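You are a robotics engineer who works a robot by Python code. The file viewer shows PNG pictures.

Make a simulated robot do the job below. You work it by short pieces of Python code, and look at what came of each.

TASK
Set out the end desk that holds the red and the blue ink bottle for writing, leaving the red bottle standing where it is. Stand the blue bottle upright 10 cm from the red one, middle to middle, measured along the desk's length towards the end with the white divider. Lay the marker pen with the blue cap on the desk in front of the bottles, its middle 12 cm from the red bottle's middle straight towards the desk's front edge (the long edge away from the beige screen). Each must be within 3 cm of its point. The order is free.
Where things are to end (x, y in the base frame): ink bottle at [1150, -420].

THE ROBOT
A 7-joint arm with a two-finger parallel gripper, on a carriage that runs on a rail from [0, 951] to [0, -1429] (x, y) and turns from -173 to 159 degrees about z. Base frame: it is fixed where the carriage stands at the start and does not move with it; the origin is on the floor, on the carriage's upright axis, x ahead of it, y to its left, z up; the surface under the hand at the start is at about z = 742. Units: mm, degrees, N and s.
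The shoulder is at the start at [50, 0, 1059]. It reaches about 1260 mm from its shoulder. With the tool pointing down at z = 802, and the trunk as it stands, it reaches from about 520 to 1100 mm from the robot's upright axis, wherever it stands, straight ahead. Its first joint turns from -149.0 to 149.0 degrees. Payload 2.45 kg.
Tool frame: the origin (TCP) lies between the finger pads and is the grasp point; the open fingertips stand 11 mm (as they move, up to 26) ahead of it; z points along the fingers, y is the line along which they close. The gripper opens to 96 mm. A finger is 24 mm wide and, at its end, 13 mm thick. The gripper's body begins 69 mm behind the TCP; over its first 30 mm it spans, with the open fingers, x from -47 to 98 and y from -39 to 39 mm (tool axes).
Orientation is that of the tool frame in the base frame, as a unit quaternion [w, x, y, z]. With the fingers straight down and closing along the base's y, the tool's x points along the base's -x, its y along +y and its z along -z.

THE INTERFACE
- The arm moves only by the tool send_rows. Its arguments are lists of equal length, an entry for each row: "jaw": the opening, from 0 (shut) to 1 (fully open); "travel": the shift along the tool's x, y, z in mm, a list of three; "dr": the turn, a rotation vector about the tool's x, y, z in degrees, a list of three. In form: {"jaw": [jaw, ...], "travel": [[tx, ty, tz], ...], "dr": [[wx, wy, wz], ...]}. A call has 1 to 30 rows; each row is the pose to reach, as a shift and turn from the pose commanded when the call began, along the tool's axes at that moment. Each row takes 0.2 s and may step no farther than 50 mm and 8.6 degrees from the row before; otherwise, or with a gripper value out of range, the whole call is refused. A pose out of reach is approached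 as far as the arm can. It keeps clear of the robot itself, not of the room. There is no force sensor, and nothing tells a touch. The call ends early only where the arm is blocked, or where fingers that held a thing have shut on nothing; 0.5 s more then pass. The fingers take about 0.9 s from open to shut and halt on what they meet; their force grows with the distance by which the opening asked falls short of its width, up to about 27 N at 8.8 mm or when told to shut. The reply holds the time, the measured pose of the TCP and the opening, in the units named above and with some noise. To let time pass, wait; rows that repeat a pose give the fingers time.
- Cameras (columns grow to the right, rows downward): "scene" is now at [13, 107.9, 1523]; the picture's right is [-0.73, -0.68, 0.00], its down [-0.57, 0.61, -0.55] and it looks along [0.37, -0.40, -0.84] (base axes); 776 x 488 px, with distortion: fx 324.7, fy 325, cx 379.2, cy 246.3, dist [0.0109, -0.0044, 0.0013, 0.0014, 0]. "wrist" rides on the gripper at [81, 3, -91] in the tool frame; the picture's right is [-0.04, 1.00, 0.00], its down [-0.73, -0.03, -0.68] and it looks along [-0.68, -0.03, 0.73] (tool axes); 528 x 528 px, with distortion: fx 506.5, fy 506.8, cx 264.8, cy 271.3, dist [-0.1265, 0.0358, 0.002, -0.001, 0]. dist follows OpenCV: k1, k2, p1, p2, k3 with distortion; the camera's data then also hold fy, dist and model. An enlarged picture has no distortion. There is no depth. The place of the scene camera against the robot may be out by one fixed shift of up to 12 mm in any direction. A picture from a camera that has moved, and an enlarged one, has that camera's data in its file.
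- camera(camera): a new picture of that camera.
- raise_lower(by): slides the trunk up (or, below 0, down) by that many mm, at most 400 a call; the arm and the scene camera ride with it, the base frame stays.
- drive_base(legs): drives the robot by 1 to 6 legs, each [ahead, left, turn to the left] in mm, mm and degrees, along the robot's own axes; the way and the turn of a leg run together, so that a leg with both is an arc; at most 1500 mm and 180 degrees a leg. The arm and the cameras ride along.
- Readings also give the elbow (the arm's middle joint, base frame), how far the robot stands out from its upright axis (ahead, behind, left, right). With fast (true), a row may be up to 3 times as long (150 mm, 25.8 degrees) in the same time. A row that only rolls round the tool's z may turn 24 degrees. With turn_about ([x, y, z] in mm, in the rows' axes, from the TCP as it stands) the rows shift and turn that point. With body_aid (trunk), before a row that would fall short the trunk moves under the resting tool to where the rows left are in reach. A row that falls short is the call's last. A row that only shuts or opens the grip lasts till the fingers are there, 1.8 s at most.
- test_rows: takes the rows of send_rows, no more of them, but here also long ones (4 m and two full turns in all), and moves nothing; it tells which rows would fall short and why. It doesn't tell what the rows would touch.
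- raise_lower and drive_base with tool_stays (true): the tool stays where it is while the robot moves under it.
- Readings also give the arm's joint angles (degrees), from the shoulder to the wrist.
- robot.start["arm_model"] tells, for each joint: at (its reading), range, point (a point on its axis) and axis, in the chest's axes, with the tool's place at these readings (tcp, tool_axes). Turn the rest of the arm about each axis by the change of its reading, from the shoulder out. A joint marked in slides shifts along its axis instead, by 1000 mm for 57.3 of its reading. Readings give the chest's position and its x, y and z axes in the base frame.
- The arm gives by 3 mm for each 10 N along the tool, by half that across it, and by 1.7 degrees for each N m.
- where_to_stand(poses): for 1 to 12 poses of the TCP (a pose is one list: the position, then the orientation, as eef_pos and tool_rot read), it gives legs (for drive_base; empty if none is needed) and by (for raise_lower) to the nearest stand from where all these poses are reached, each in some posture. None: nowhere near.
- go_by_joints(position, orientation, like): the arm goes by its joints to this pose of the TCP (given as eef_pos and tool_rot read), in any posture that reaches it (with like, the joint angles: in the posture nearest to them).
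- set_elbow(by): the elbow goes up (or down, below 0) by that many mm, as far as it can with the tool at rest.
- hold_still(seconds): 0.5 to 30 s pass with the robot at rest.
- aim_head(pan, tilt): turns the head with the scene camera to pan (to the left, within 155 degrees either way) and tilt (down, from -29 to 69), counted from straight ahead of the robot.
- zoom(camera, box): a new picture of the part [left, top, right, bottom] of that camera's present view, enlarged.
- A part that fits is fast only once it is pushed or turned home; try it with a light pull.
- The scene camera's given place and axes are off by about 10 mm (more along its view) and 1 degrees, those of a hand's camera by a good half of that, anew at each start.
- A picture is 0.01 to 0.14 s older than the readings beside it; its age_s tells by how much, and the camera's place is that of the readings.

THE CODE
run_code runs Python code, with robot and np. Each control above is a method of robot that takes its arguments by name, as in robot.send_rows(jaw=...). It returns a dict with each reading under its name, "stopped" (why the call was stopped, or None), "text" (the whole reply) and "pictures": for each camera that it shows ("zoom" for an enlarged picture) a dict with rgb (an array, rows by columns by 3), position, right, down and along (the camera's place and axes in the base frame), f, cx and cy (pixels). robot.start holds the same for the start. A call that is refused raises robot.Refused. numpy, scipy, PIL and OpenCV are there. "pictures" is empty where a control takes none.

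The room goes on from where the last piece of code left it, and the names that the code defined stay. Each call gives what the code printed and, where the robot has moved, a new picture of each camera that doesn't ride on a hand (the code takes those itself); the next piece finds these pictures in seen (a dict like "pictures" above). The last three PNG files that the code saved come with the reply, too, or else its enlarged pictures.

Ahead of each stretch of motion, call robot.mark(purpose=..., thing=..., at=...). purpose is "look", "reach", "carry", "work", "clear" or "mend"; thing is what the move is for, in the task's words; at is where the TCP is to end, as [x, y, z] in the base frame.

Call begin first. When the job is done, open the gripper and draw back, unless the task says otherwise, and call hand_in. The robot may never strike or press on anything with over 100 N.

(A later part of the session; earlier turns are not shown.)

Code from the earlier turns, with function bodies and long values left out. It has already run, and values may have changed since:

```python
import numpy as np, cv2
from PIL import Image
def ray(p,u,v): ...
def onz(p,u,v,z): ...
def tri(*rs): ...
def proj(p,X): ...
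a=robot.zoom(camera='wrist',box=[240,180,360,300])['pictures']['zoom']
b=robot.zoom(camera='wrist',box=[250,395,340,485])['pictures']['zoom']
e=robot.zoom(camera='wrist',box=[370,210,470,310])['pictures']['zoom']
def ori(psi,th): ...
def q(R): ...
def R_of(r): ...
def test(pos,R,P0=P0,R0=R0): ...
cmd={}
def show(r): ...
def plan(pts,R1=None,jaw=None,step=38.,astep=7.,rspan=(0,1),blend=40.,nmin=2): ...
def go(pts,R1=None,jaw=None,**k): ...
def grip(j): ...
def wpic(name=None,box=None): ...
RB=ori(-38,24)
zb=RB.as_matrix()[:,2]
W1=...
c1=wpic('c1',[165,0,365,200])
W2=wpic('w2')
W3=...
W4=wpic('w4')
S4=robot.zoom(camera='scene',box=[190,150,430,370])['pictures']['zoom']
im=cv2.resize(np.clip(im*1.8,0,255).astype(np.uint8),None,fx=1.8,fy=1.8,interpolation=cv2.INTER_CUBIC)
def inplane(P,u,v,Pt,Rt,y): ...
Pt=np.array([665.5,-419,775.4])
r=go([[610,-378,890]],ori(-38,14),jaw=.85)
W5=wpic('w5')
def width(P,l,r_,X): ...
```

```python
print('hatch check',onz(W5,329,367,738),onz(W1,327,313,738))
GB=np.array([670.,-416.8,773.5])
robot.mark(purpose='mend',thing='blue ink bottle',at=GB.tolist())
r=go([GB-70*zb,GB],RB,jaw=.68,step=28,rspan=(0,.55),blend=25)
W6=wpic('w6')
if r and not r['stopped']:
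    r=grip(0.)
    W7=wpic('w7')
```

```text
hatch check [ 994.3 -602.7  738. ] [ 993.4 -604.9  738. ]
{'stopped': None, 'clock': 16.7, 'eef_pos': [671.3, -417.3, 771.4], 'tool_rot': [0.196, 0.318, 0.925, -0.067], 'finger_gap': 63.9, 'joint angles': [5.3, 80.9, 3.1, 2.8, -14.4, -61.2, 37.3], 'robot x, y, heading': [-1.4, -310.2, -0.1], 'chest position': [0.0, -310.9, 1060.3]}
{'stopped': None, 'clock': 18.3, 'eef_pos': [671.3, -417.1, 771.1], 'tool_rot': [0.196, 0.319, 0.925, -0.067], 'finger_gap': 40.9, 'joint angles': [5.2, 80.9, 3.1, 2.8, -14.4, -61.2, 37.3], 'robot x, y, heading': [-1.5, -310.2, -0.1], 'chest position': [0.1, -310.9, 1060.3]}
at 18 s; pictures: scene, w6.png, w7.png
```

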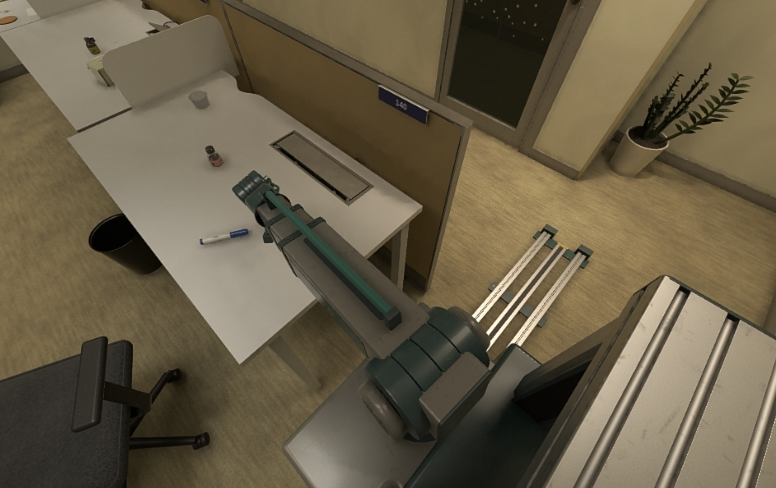

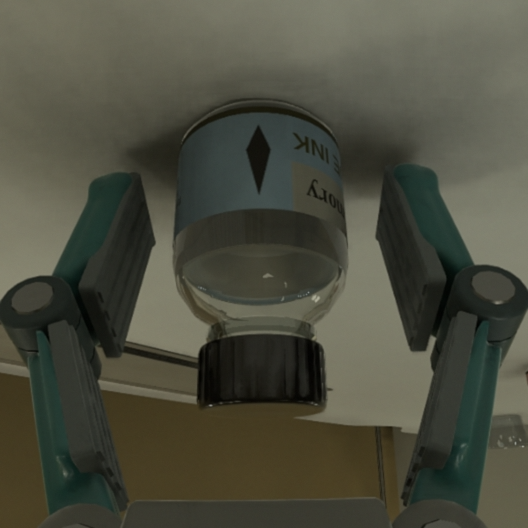

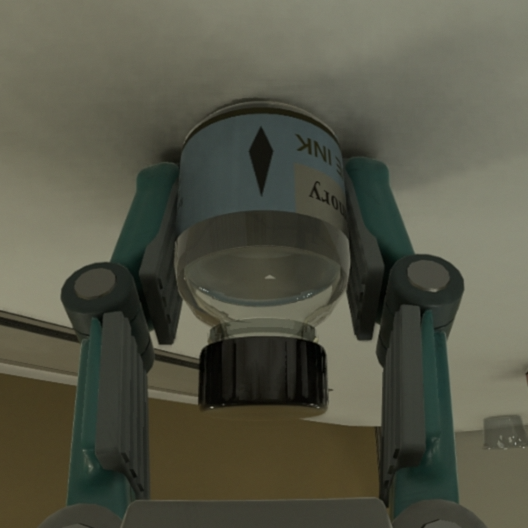

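```python
TB=np.array([1146.5,-421.,773.0])
robot.mark(purpose='carry',thing='blue ink bottle',at=TB.tolist())
r=go([GB+[0,0,15]],step=6)
W8=wpic('w8')
```

```text
{'stopped': None, 'clock': 19.3, 'eef_pos': [672.5, -417.8, 787.3], 'tool_rot': [0.196, 0.318, 0.925, -0.067], 'finger_gap': 40.9, 'joint angles': [5.3, 82.4, 3.0, 2.7, -14.1, -62.6, 36.9], 'robot x, y, heading': [-1.5, -310.2, -0.1], 'chest position': [0.1, -310.9, 1060.3]}
at 19 s; pictures: scene, w8.png
```

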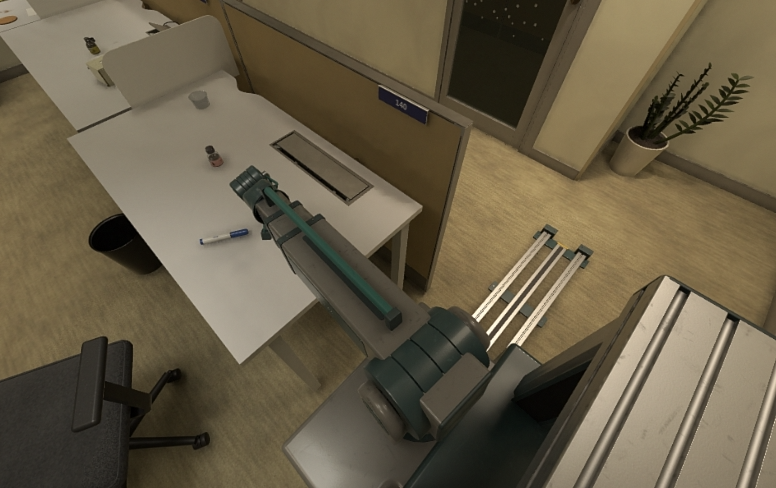

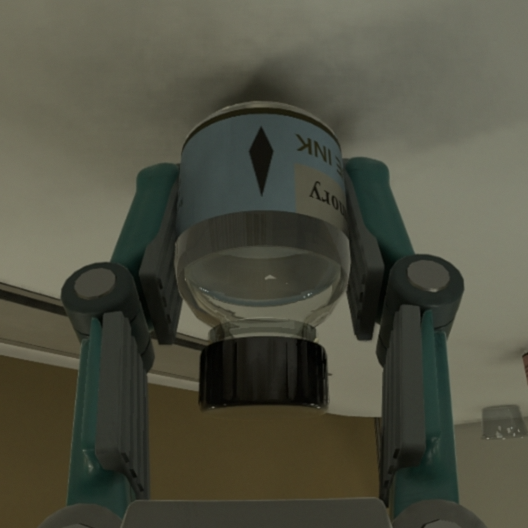

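```python
r=go([[740,-402,802],[1040,-328,804],[1140,-345,804],[1146.5,-421,790]],step=28,blend=50)
W9=wpic('w9')
S5=robot.zoom(camera='scene',box=[130,70,290,190])['pictures']['zoom'];Image.fromarray(S5['rgb']).save('s5.png')
```

```text
{'stopped': None, 'clock': 24.6, 'eef_pos': [1148.1, -420.7, 789.2], 'tool_rot': [0.196, 0.318, 0.925, -0.067], 'finger_gap': 40.9, 'joint angles': [2.9, 86.0, 16.5, 16.3, -14.5, -66.7, 38.3], 'robot x, y, heading': [-1.5, -310.2, -0.1], 'chest position': [0.1, -310.9, 1060.3]}
at 25 s; pictures: scene, w9.png, s5.png
```

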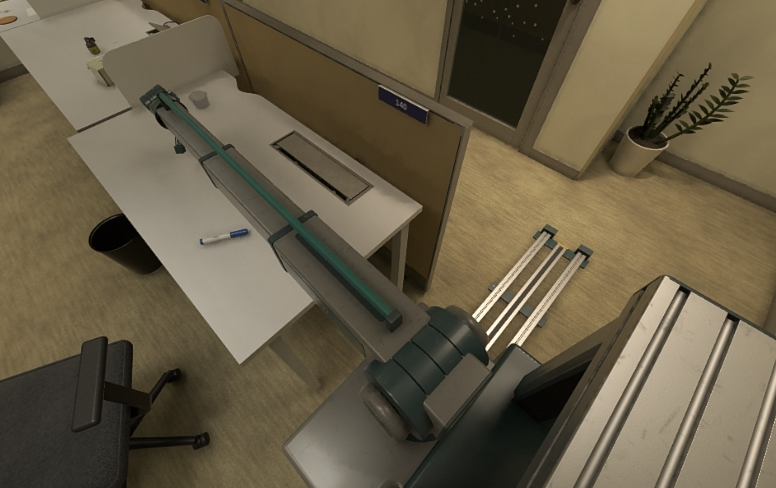

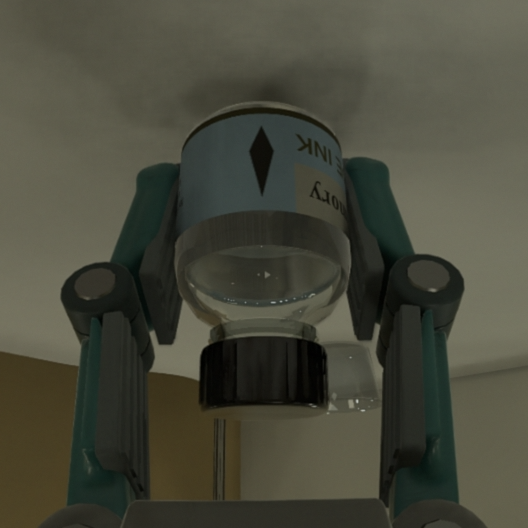

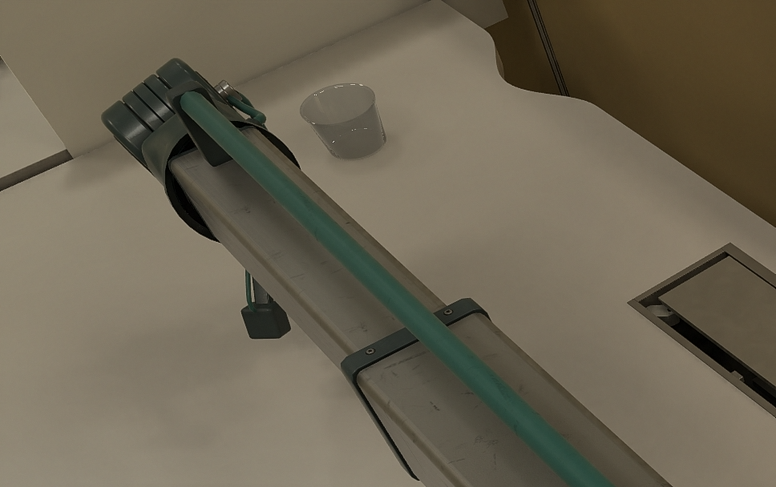

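```python
r=go([[1146.5,-421,771.3]],step=7)
W10=wpic('w10')
```

```text
{'stopped': None, 'clock': 25.7, 'eef_pos': [1148.6, -422.5, 772.6], 'tool_rot': [0.196, 0.318, 0.925, -0.067], 'finger_gap': 40.9, 'joint angles': [3.0, 85.1, 16.6, 16.3, -14.7, -65.8, 38.6], 'robot x, y, heading': [-1.5, -310.2, -0.1], 'chest position': [0.0, -310.9, 1060.4]}
at 26 s; pictures: scene, w10.png
```

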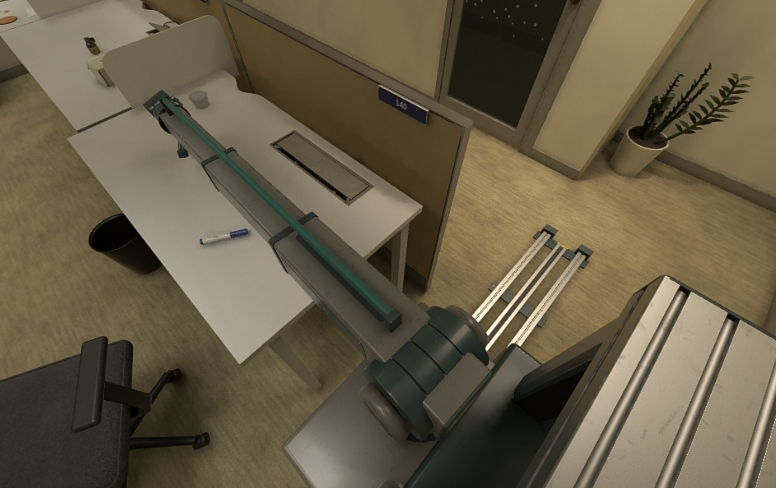

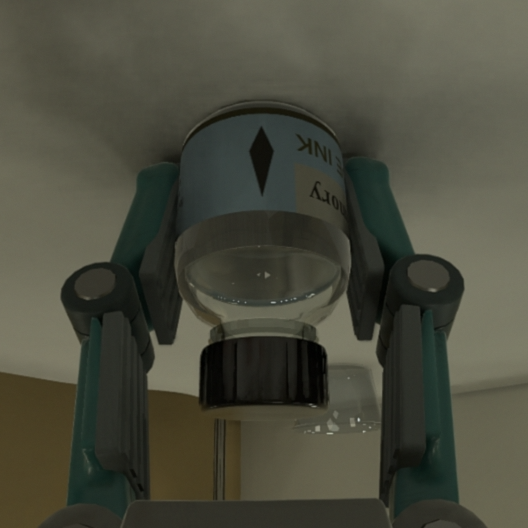

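```python
UP=cmd['p']-100*zb
robot.mark(purpose='clear',thing='blue ink bottle',at=UP.tolist())
r=grip(.68)
W11=wpic('w11')
r=go([UP],step=34)
W12=wpic('w12')
print('blue now',onz(W12,263,160,806))
```

```text
{'stopped': None, 'clock': 26.5, 'eef_pos': [1149.1, -421.5, 771.2], 'tool_rot': [0.196, 0.318, 0.925, -0.067], 'finger_gap': 65.2, 'joint angles': [2.9, 85.0, 16.6, 16.3, -14.7, -65.7, 38.6], 'robot x, y, heading': [-1.5, -310.2, -0.1], 'chest position': [0.0, -310.9, 1060.3]}
{'stopped': None, 'clock': 27.8, 'eef_pos': [1116.1, -396.2, 861.3], 'tool_rot': [0.196, 0.318, 0.925, -0.068], 'finger_gap': 65.2, 'joint angles': [1.6, 90.0, 15.5, 15.2, -14.7, -70.8, 38.6], 'robot x, y, heading': [-1.5, -310.2, -0.1], 'chest position': [-0.1, -310.9, 1060.3]}
blue now [1143.4 -418.5  806. ]
at 28 s; pictures: scene, w11.png, w12.png
```

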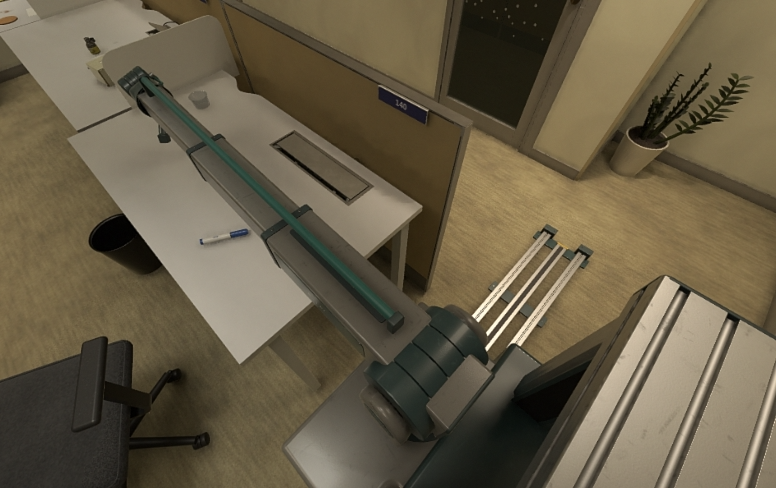

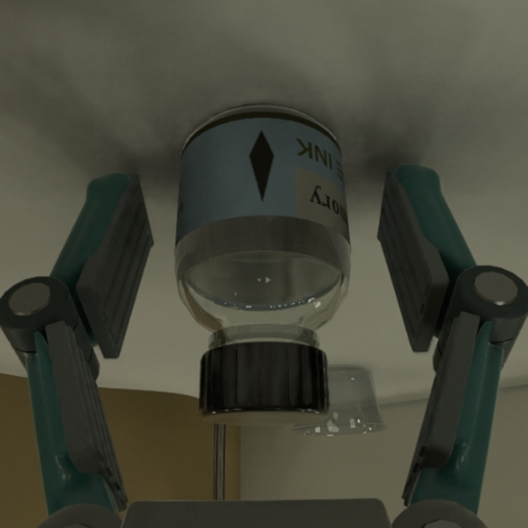

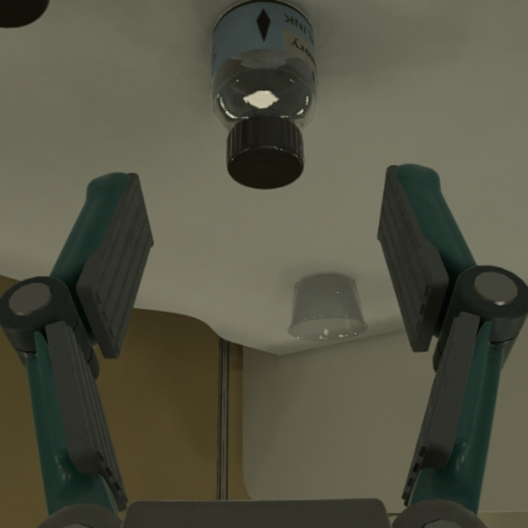

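```python
print('blue',onz(W12,265,167.5,806),'red approx',onz(W12,10,2,806))
GP=np.array([738,-270,770.])
robot.mark(purpose='reach',thing='marker pen with the blue cap',at=GP.tolist())
r=go([[1000,-340,872],[732,-280,840]],ori(59,0),jaw=.5,step=44,astep=8,blend=80)
W13=wpic('w13')
```

```text
blue [1147.4 -420.9  806. ] red approx [1052.6 -421.3  806. ]
{'stopped': None, 'clock': 31.6, 'eef_pos': [733.7, -281.2, 839.0], 'tool_rot': [0.001, -0.494, 0.87, -0.002], 'finger_gap': 47.3, 'joint angles': [-2.8, 89.7, 6.5, 6.3, -0.2, -89.4, -56.6], 'robot x, y, heading': [-1.5, -310.2, -0.1], 'chest position': [0.0, -310.9, 1060.3]}
at 32 s; pictures: scene, w13.png
```

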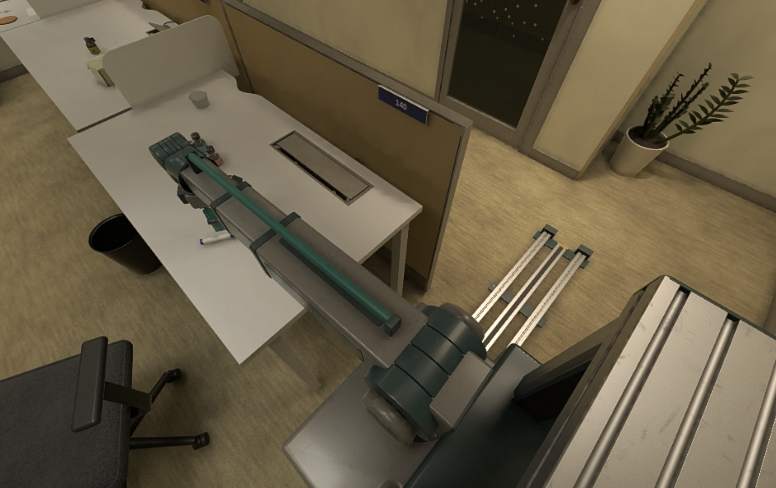

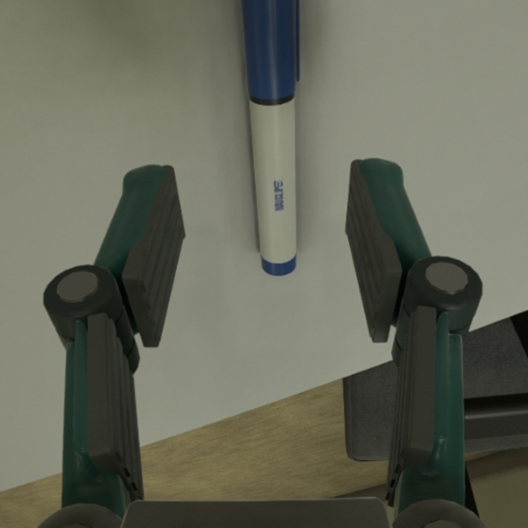

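```python
A=onz(W13,269.5,5,750);B=onz(W13,278.5,250,750);print(A,B,np.degrees(np.arctan2(*(B-A)[1::-1])))
print('tail top',onz(W13,279,275,759),'ring top',onz(W13,272,104,759))
print('dia',width(W13,(250,110),(295,110),onz(W13,272,110,750)),width(W13,(260,250),(297,250),B))
print('ring tri',tri(ray(W13,272,92),ray(e,322,302)))
Pt=np.array(r['eef_pos']);Rt=R_of(r)
for u,v,y in ((174,166,-23.7),(186,236,-23.7),(352,160,23.7),(345,231,23.7)): print(inplane(W13,u,v,Pt,Rt,y))
E1=onz(W13,0,490,741);E2=onz(W13,345,377,741);E3=onz(W13,527,311,741);print('desk edge',E1,E2,E3)
```

```text
[ 713. -310.  750.] [ 767.9 -217.2  750. ] 59.419917597859346
tail top [ 771.8 -210.7  759. ] ring top [ 729.4 -282.9  759. ]
dia 17.010077286812642 17.246284917041436
ring tri (array([ 729.7, -282.7,  747.2]), [np.float64(0.2), np.float64(0.2)])
[ 10.2 -23.7  28.2]
[-13.6 -23.7  27.5]
[12.9 23.7 23.8]
[-12.3  23.7  25.9]
desk edge [1144.9 -103.5  741. ] [792.2 -98.3 741. ] [676.9 -96.6 741. ]
at 32 s; pictures: none, as the robot has not moved
```

```python
GP=np.array([736,-267.7,770.])
robot.mark(purpose='reach',thing='marker pen with the blue cap',at=GP.tolist())
r=go([GP],jaw=.4,step=20)
W14=wpic('w14')
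if r and not r['stopped']:
    r=grip(0.);W15=wpic('w15')
```

```text
{'stopped': None, 'clock': 33.1, 'eef_pos': [737.7, -267.8, 769.0], 'tool_rot': [0.0, -0.493, 0.87, -0.002], 'finger_gap': 37.9, 'joint angles': [-3.8, 83.9, 6.8, 6.5, -0.2, -83.8, -55.4], 'robot x, y, heading': [-1.5, -310.2, -0.1], 'chest position': [0.1, -310.9, 1060.3]}
{'stopped': None, 'clock': 34.1, 'eef_pos': [737.7, -267.7, 768.9], 'tool_rot': [0.0, -0.493, 0.87, -0.002], 'finger_gap': 16.9, 'joint angles': [-3.8, 83.9, 6.8, 6.5, -0.2, -83.8, -55.4], 'robot x, y, heading': [-1.5, -310.2, -0.1], 'chest position': [0.1, -310.9, 1060.3]}
at 34 s; pictures: scene, w14.png, w15.png
```

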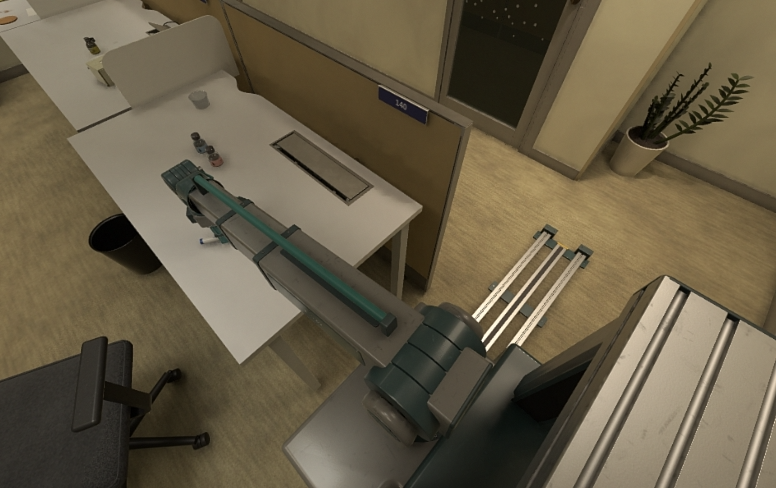

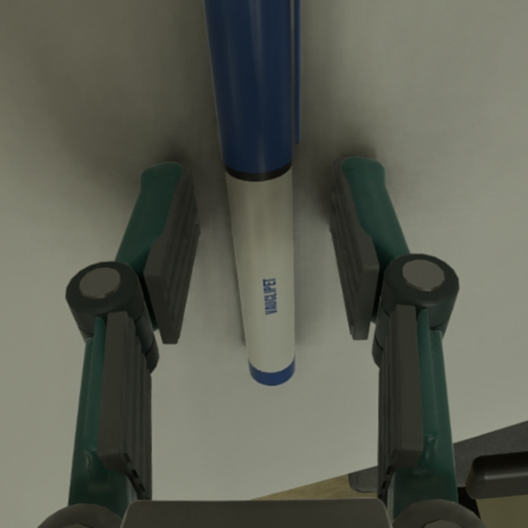

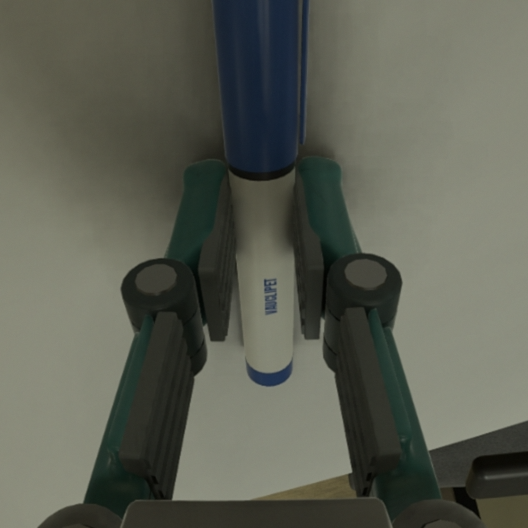

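```python
TP=np.array([1046.5,-301,770.])
robot.mark(purpose='carry',thing='marker pen with the blue cap',at=TP.tolist())
r=go([[742,-268.5,812],[1040,-300.5,812],TP],ori(0,0),step=22,blend=28,rspan=(.1,.85))
W16=wpic('w16')
```

```text
{'stopped': None, 'clock': 39.1, 'eef_pos': [1047.4, -300.3, 769.3], 'tool_rot': [-0.001, 0.0, 1.0, 0.0], 'finger_gap': 16.3, 'joint angles': [-0.8, 85.8, 15.6, 15.4, 0.0, -85.8, 0.6], 'robot x, y, heading': [-1.5, -310.2, -0.1], 'chest position': [0.1, -310.9, 1060.3]}
at 39 s; pictures: scene, w16.png
```

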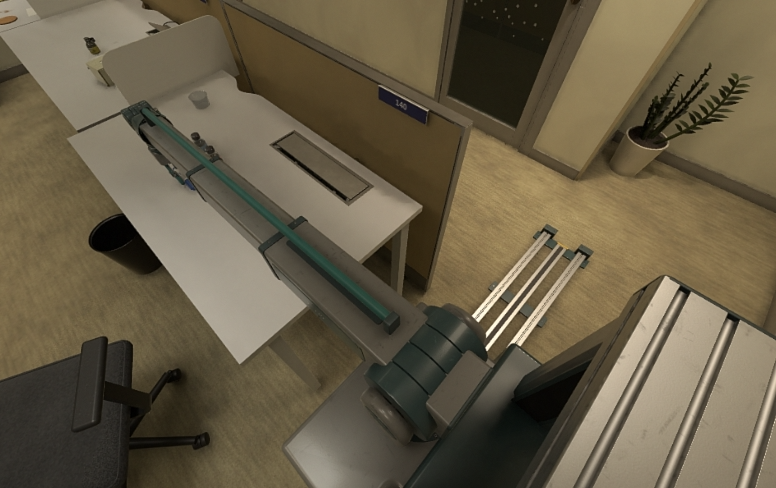

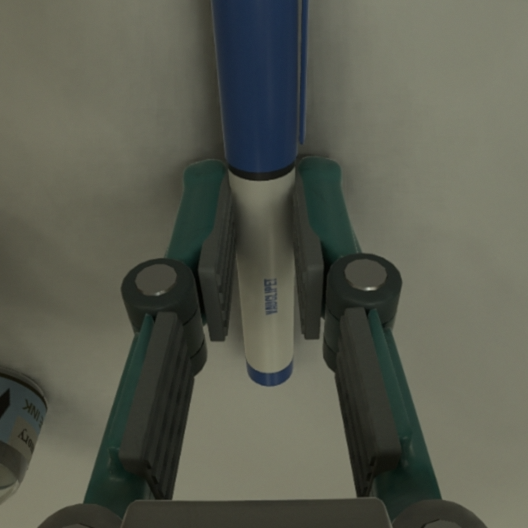

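```python
END=[935,-350,910]
robot.mark(purpose='clear',thing='marker pen with the blue cap',at=END)
r=grip(.42)
r=go([[1046.5,-301,850],END],jaw=1.,step=36,blend=40)
W17=wpic('w17')
S6=robot.zoom(camera='scene',box=[120,80,280,200])['pictures']['zoom'];Image.fromarray(S6['rgb']).save('s6.png')
```

```text
{'stopped': None, 'clock': 39.9, 'eef_pos': [1047.4, -300.2, 769.2], 'tool_rot': [-0.001, 0.0, 1.0, 0.0], 'finger_gap': 40.1, 'joint angles': [-0.8, 85.8, 15.6, 15.4, 0.0, -85.8, 0.7], 'robot x, y, heading': [-1.5, -310.2, -0.1], 'chest position': [0.0, -310.9, 1060.3]}
{'stopped': None, 'clock': 41.8, 'eef_pos': [936.8, -349.6, 908.3], 'tool_rot': [0.001, 0.002, 1.0, 0.001], 'finger_gap': 95.7, 'joint angles': [2.3, 94.3, 12.4, 12.2, 0.1, -94.1, -2.5], 'robot x, y, heading': [-1.5, -310.2, -0.1], 'chest position': [0.1, -310.9, 1060.3]}
at 42 s; pictures: scene, w17.png, s6.png
```

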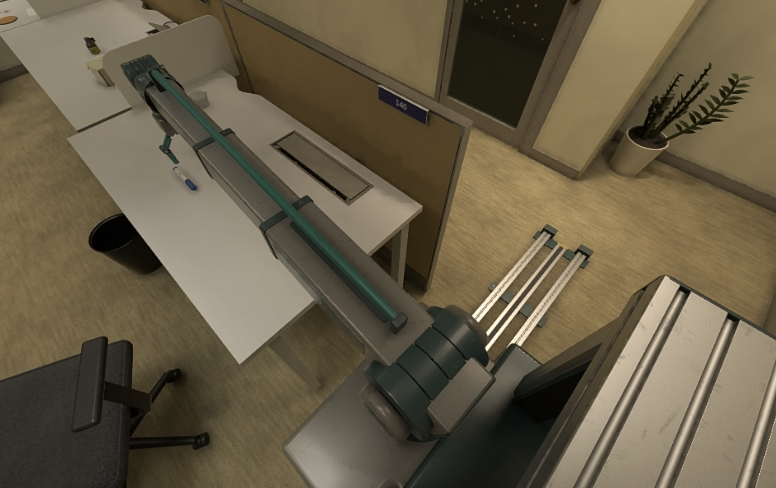

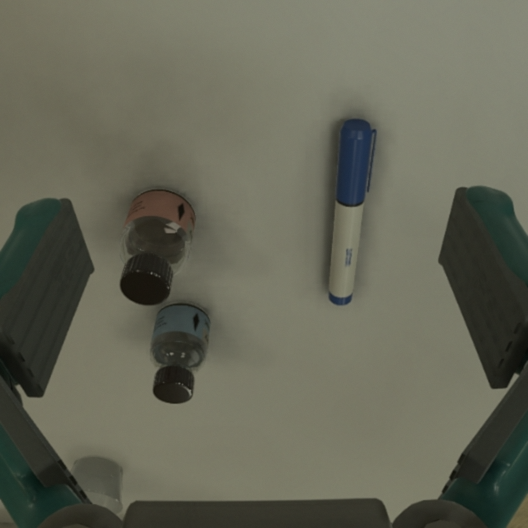

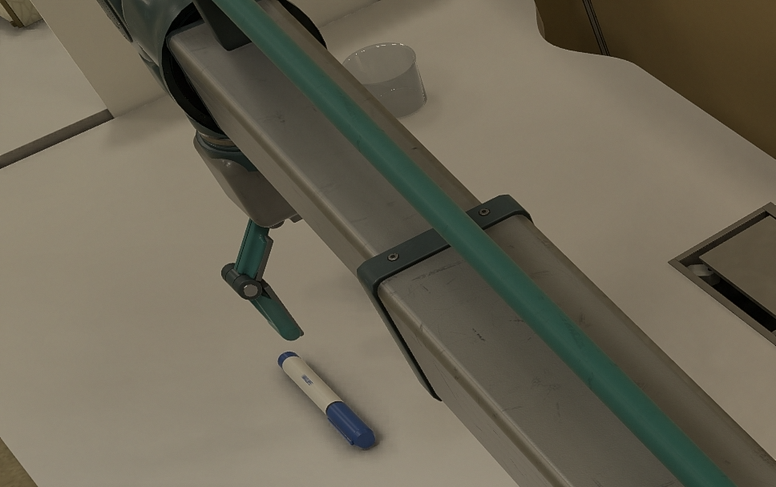

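```python
Rr=onz(W17,144.5,286.5,806);Bb=onz(W17,173,392.5,806);Pm=(onz(W17,356,127,749)+onz(W17,340.5,297,749))/2
print(Rr,Bb,Pm,'blue-red',Bb-Rr,'pen-red',Pm-Rr)
print('red then/now',tri(ray(b,278,411),ray(W17,144.5,286.5)))
```

```text
[1042.6 -419.5  806. ] [1143.1 -421.1  806. ] [1048.8 -303.8  749. ] blue-red [100.5  -1.6   0. ] pen-red [  6.2 115.7 -57. ]
red then/now (array([1046.9, -421.7,  802.3]), [np.float64(0.8), np.float64(0.8)])
at 42 s; pictures: none, as the robot has not moved
```

Request:
hand_in()

```text
Handed in.
```

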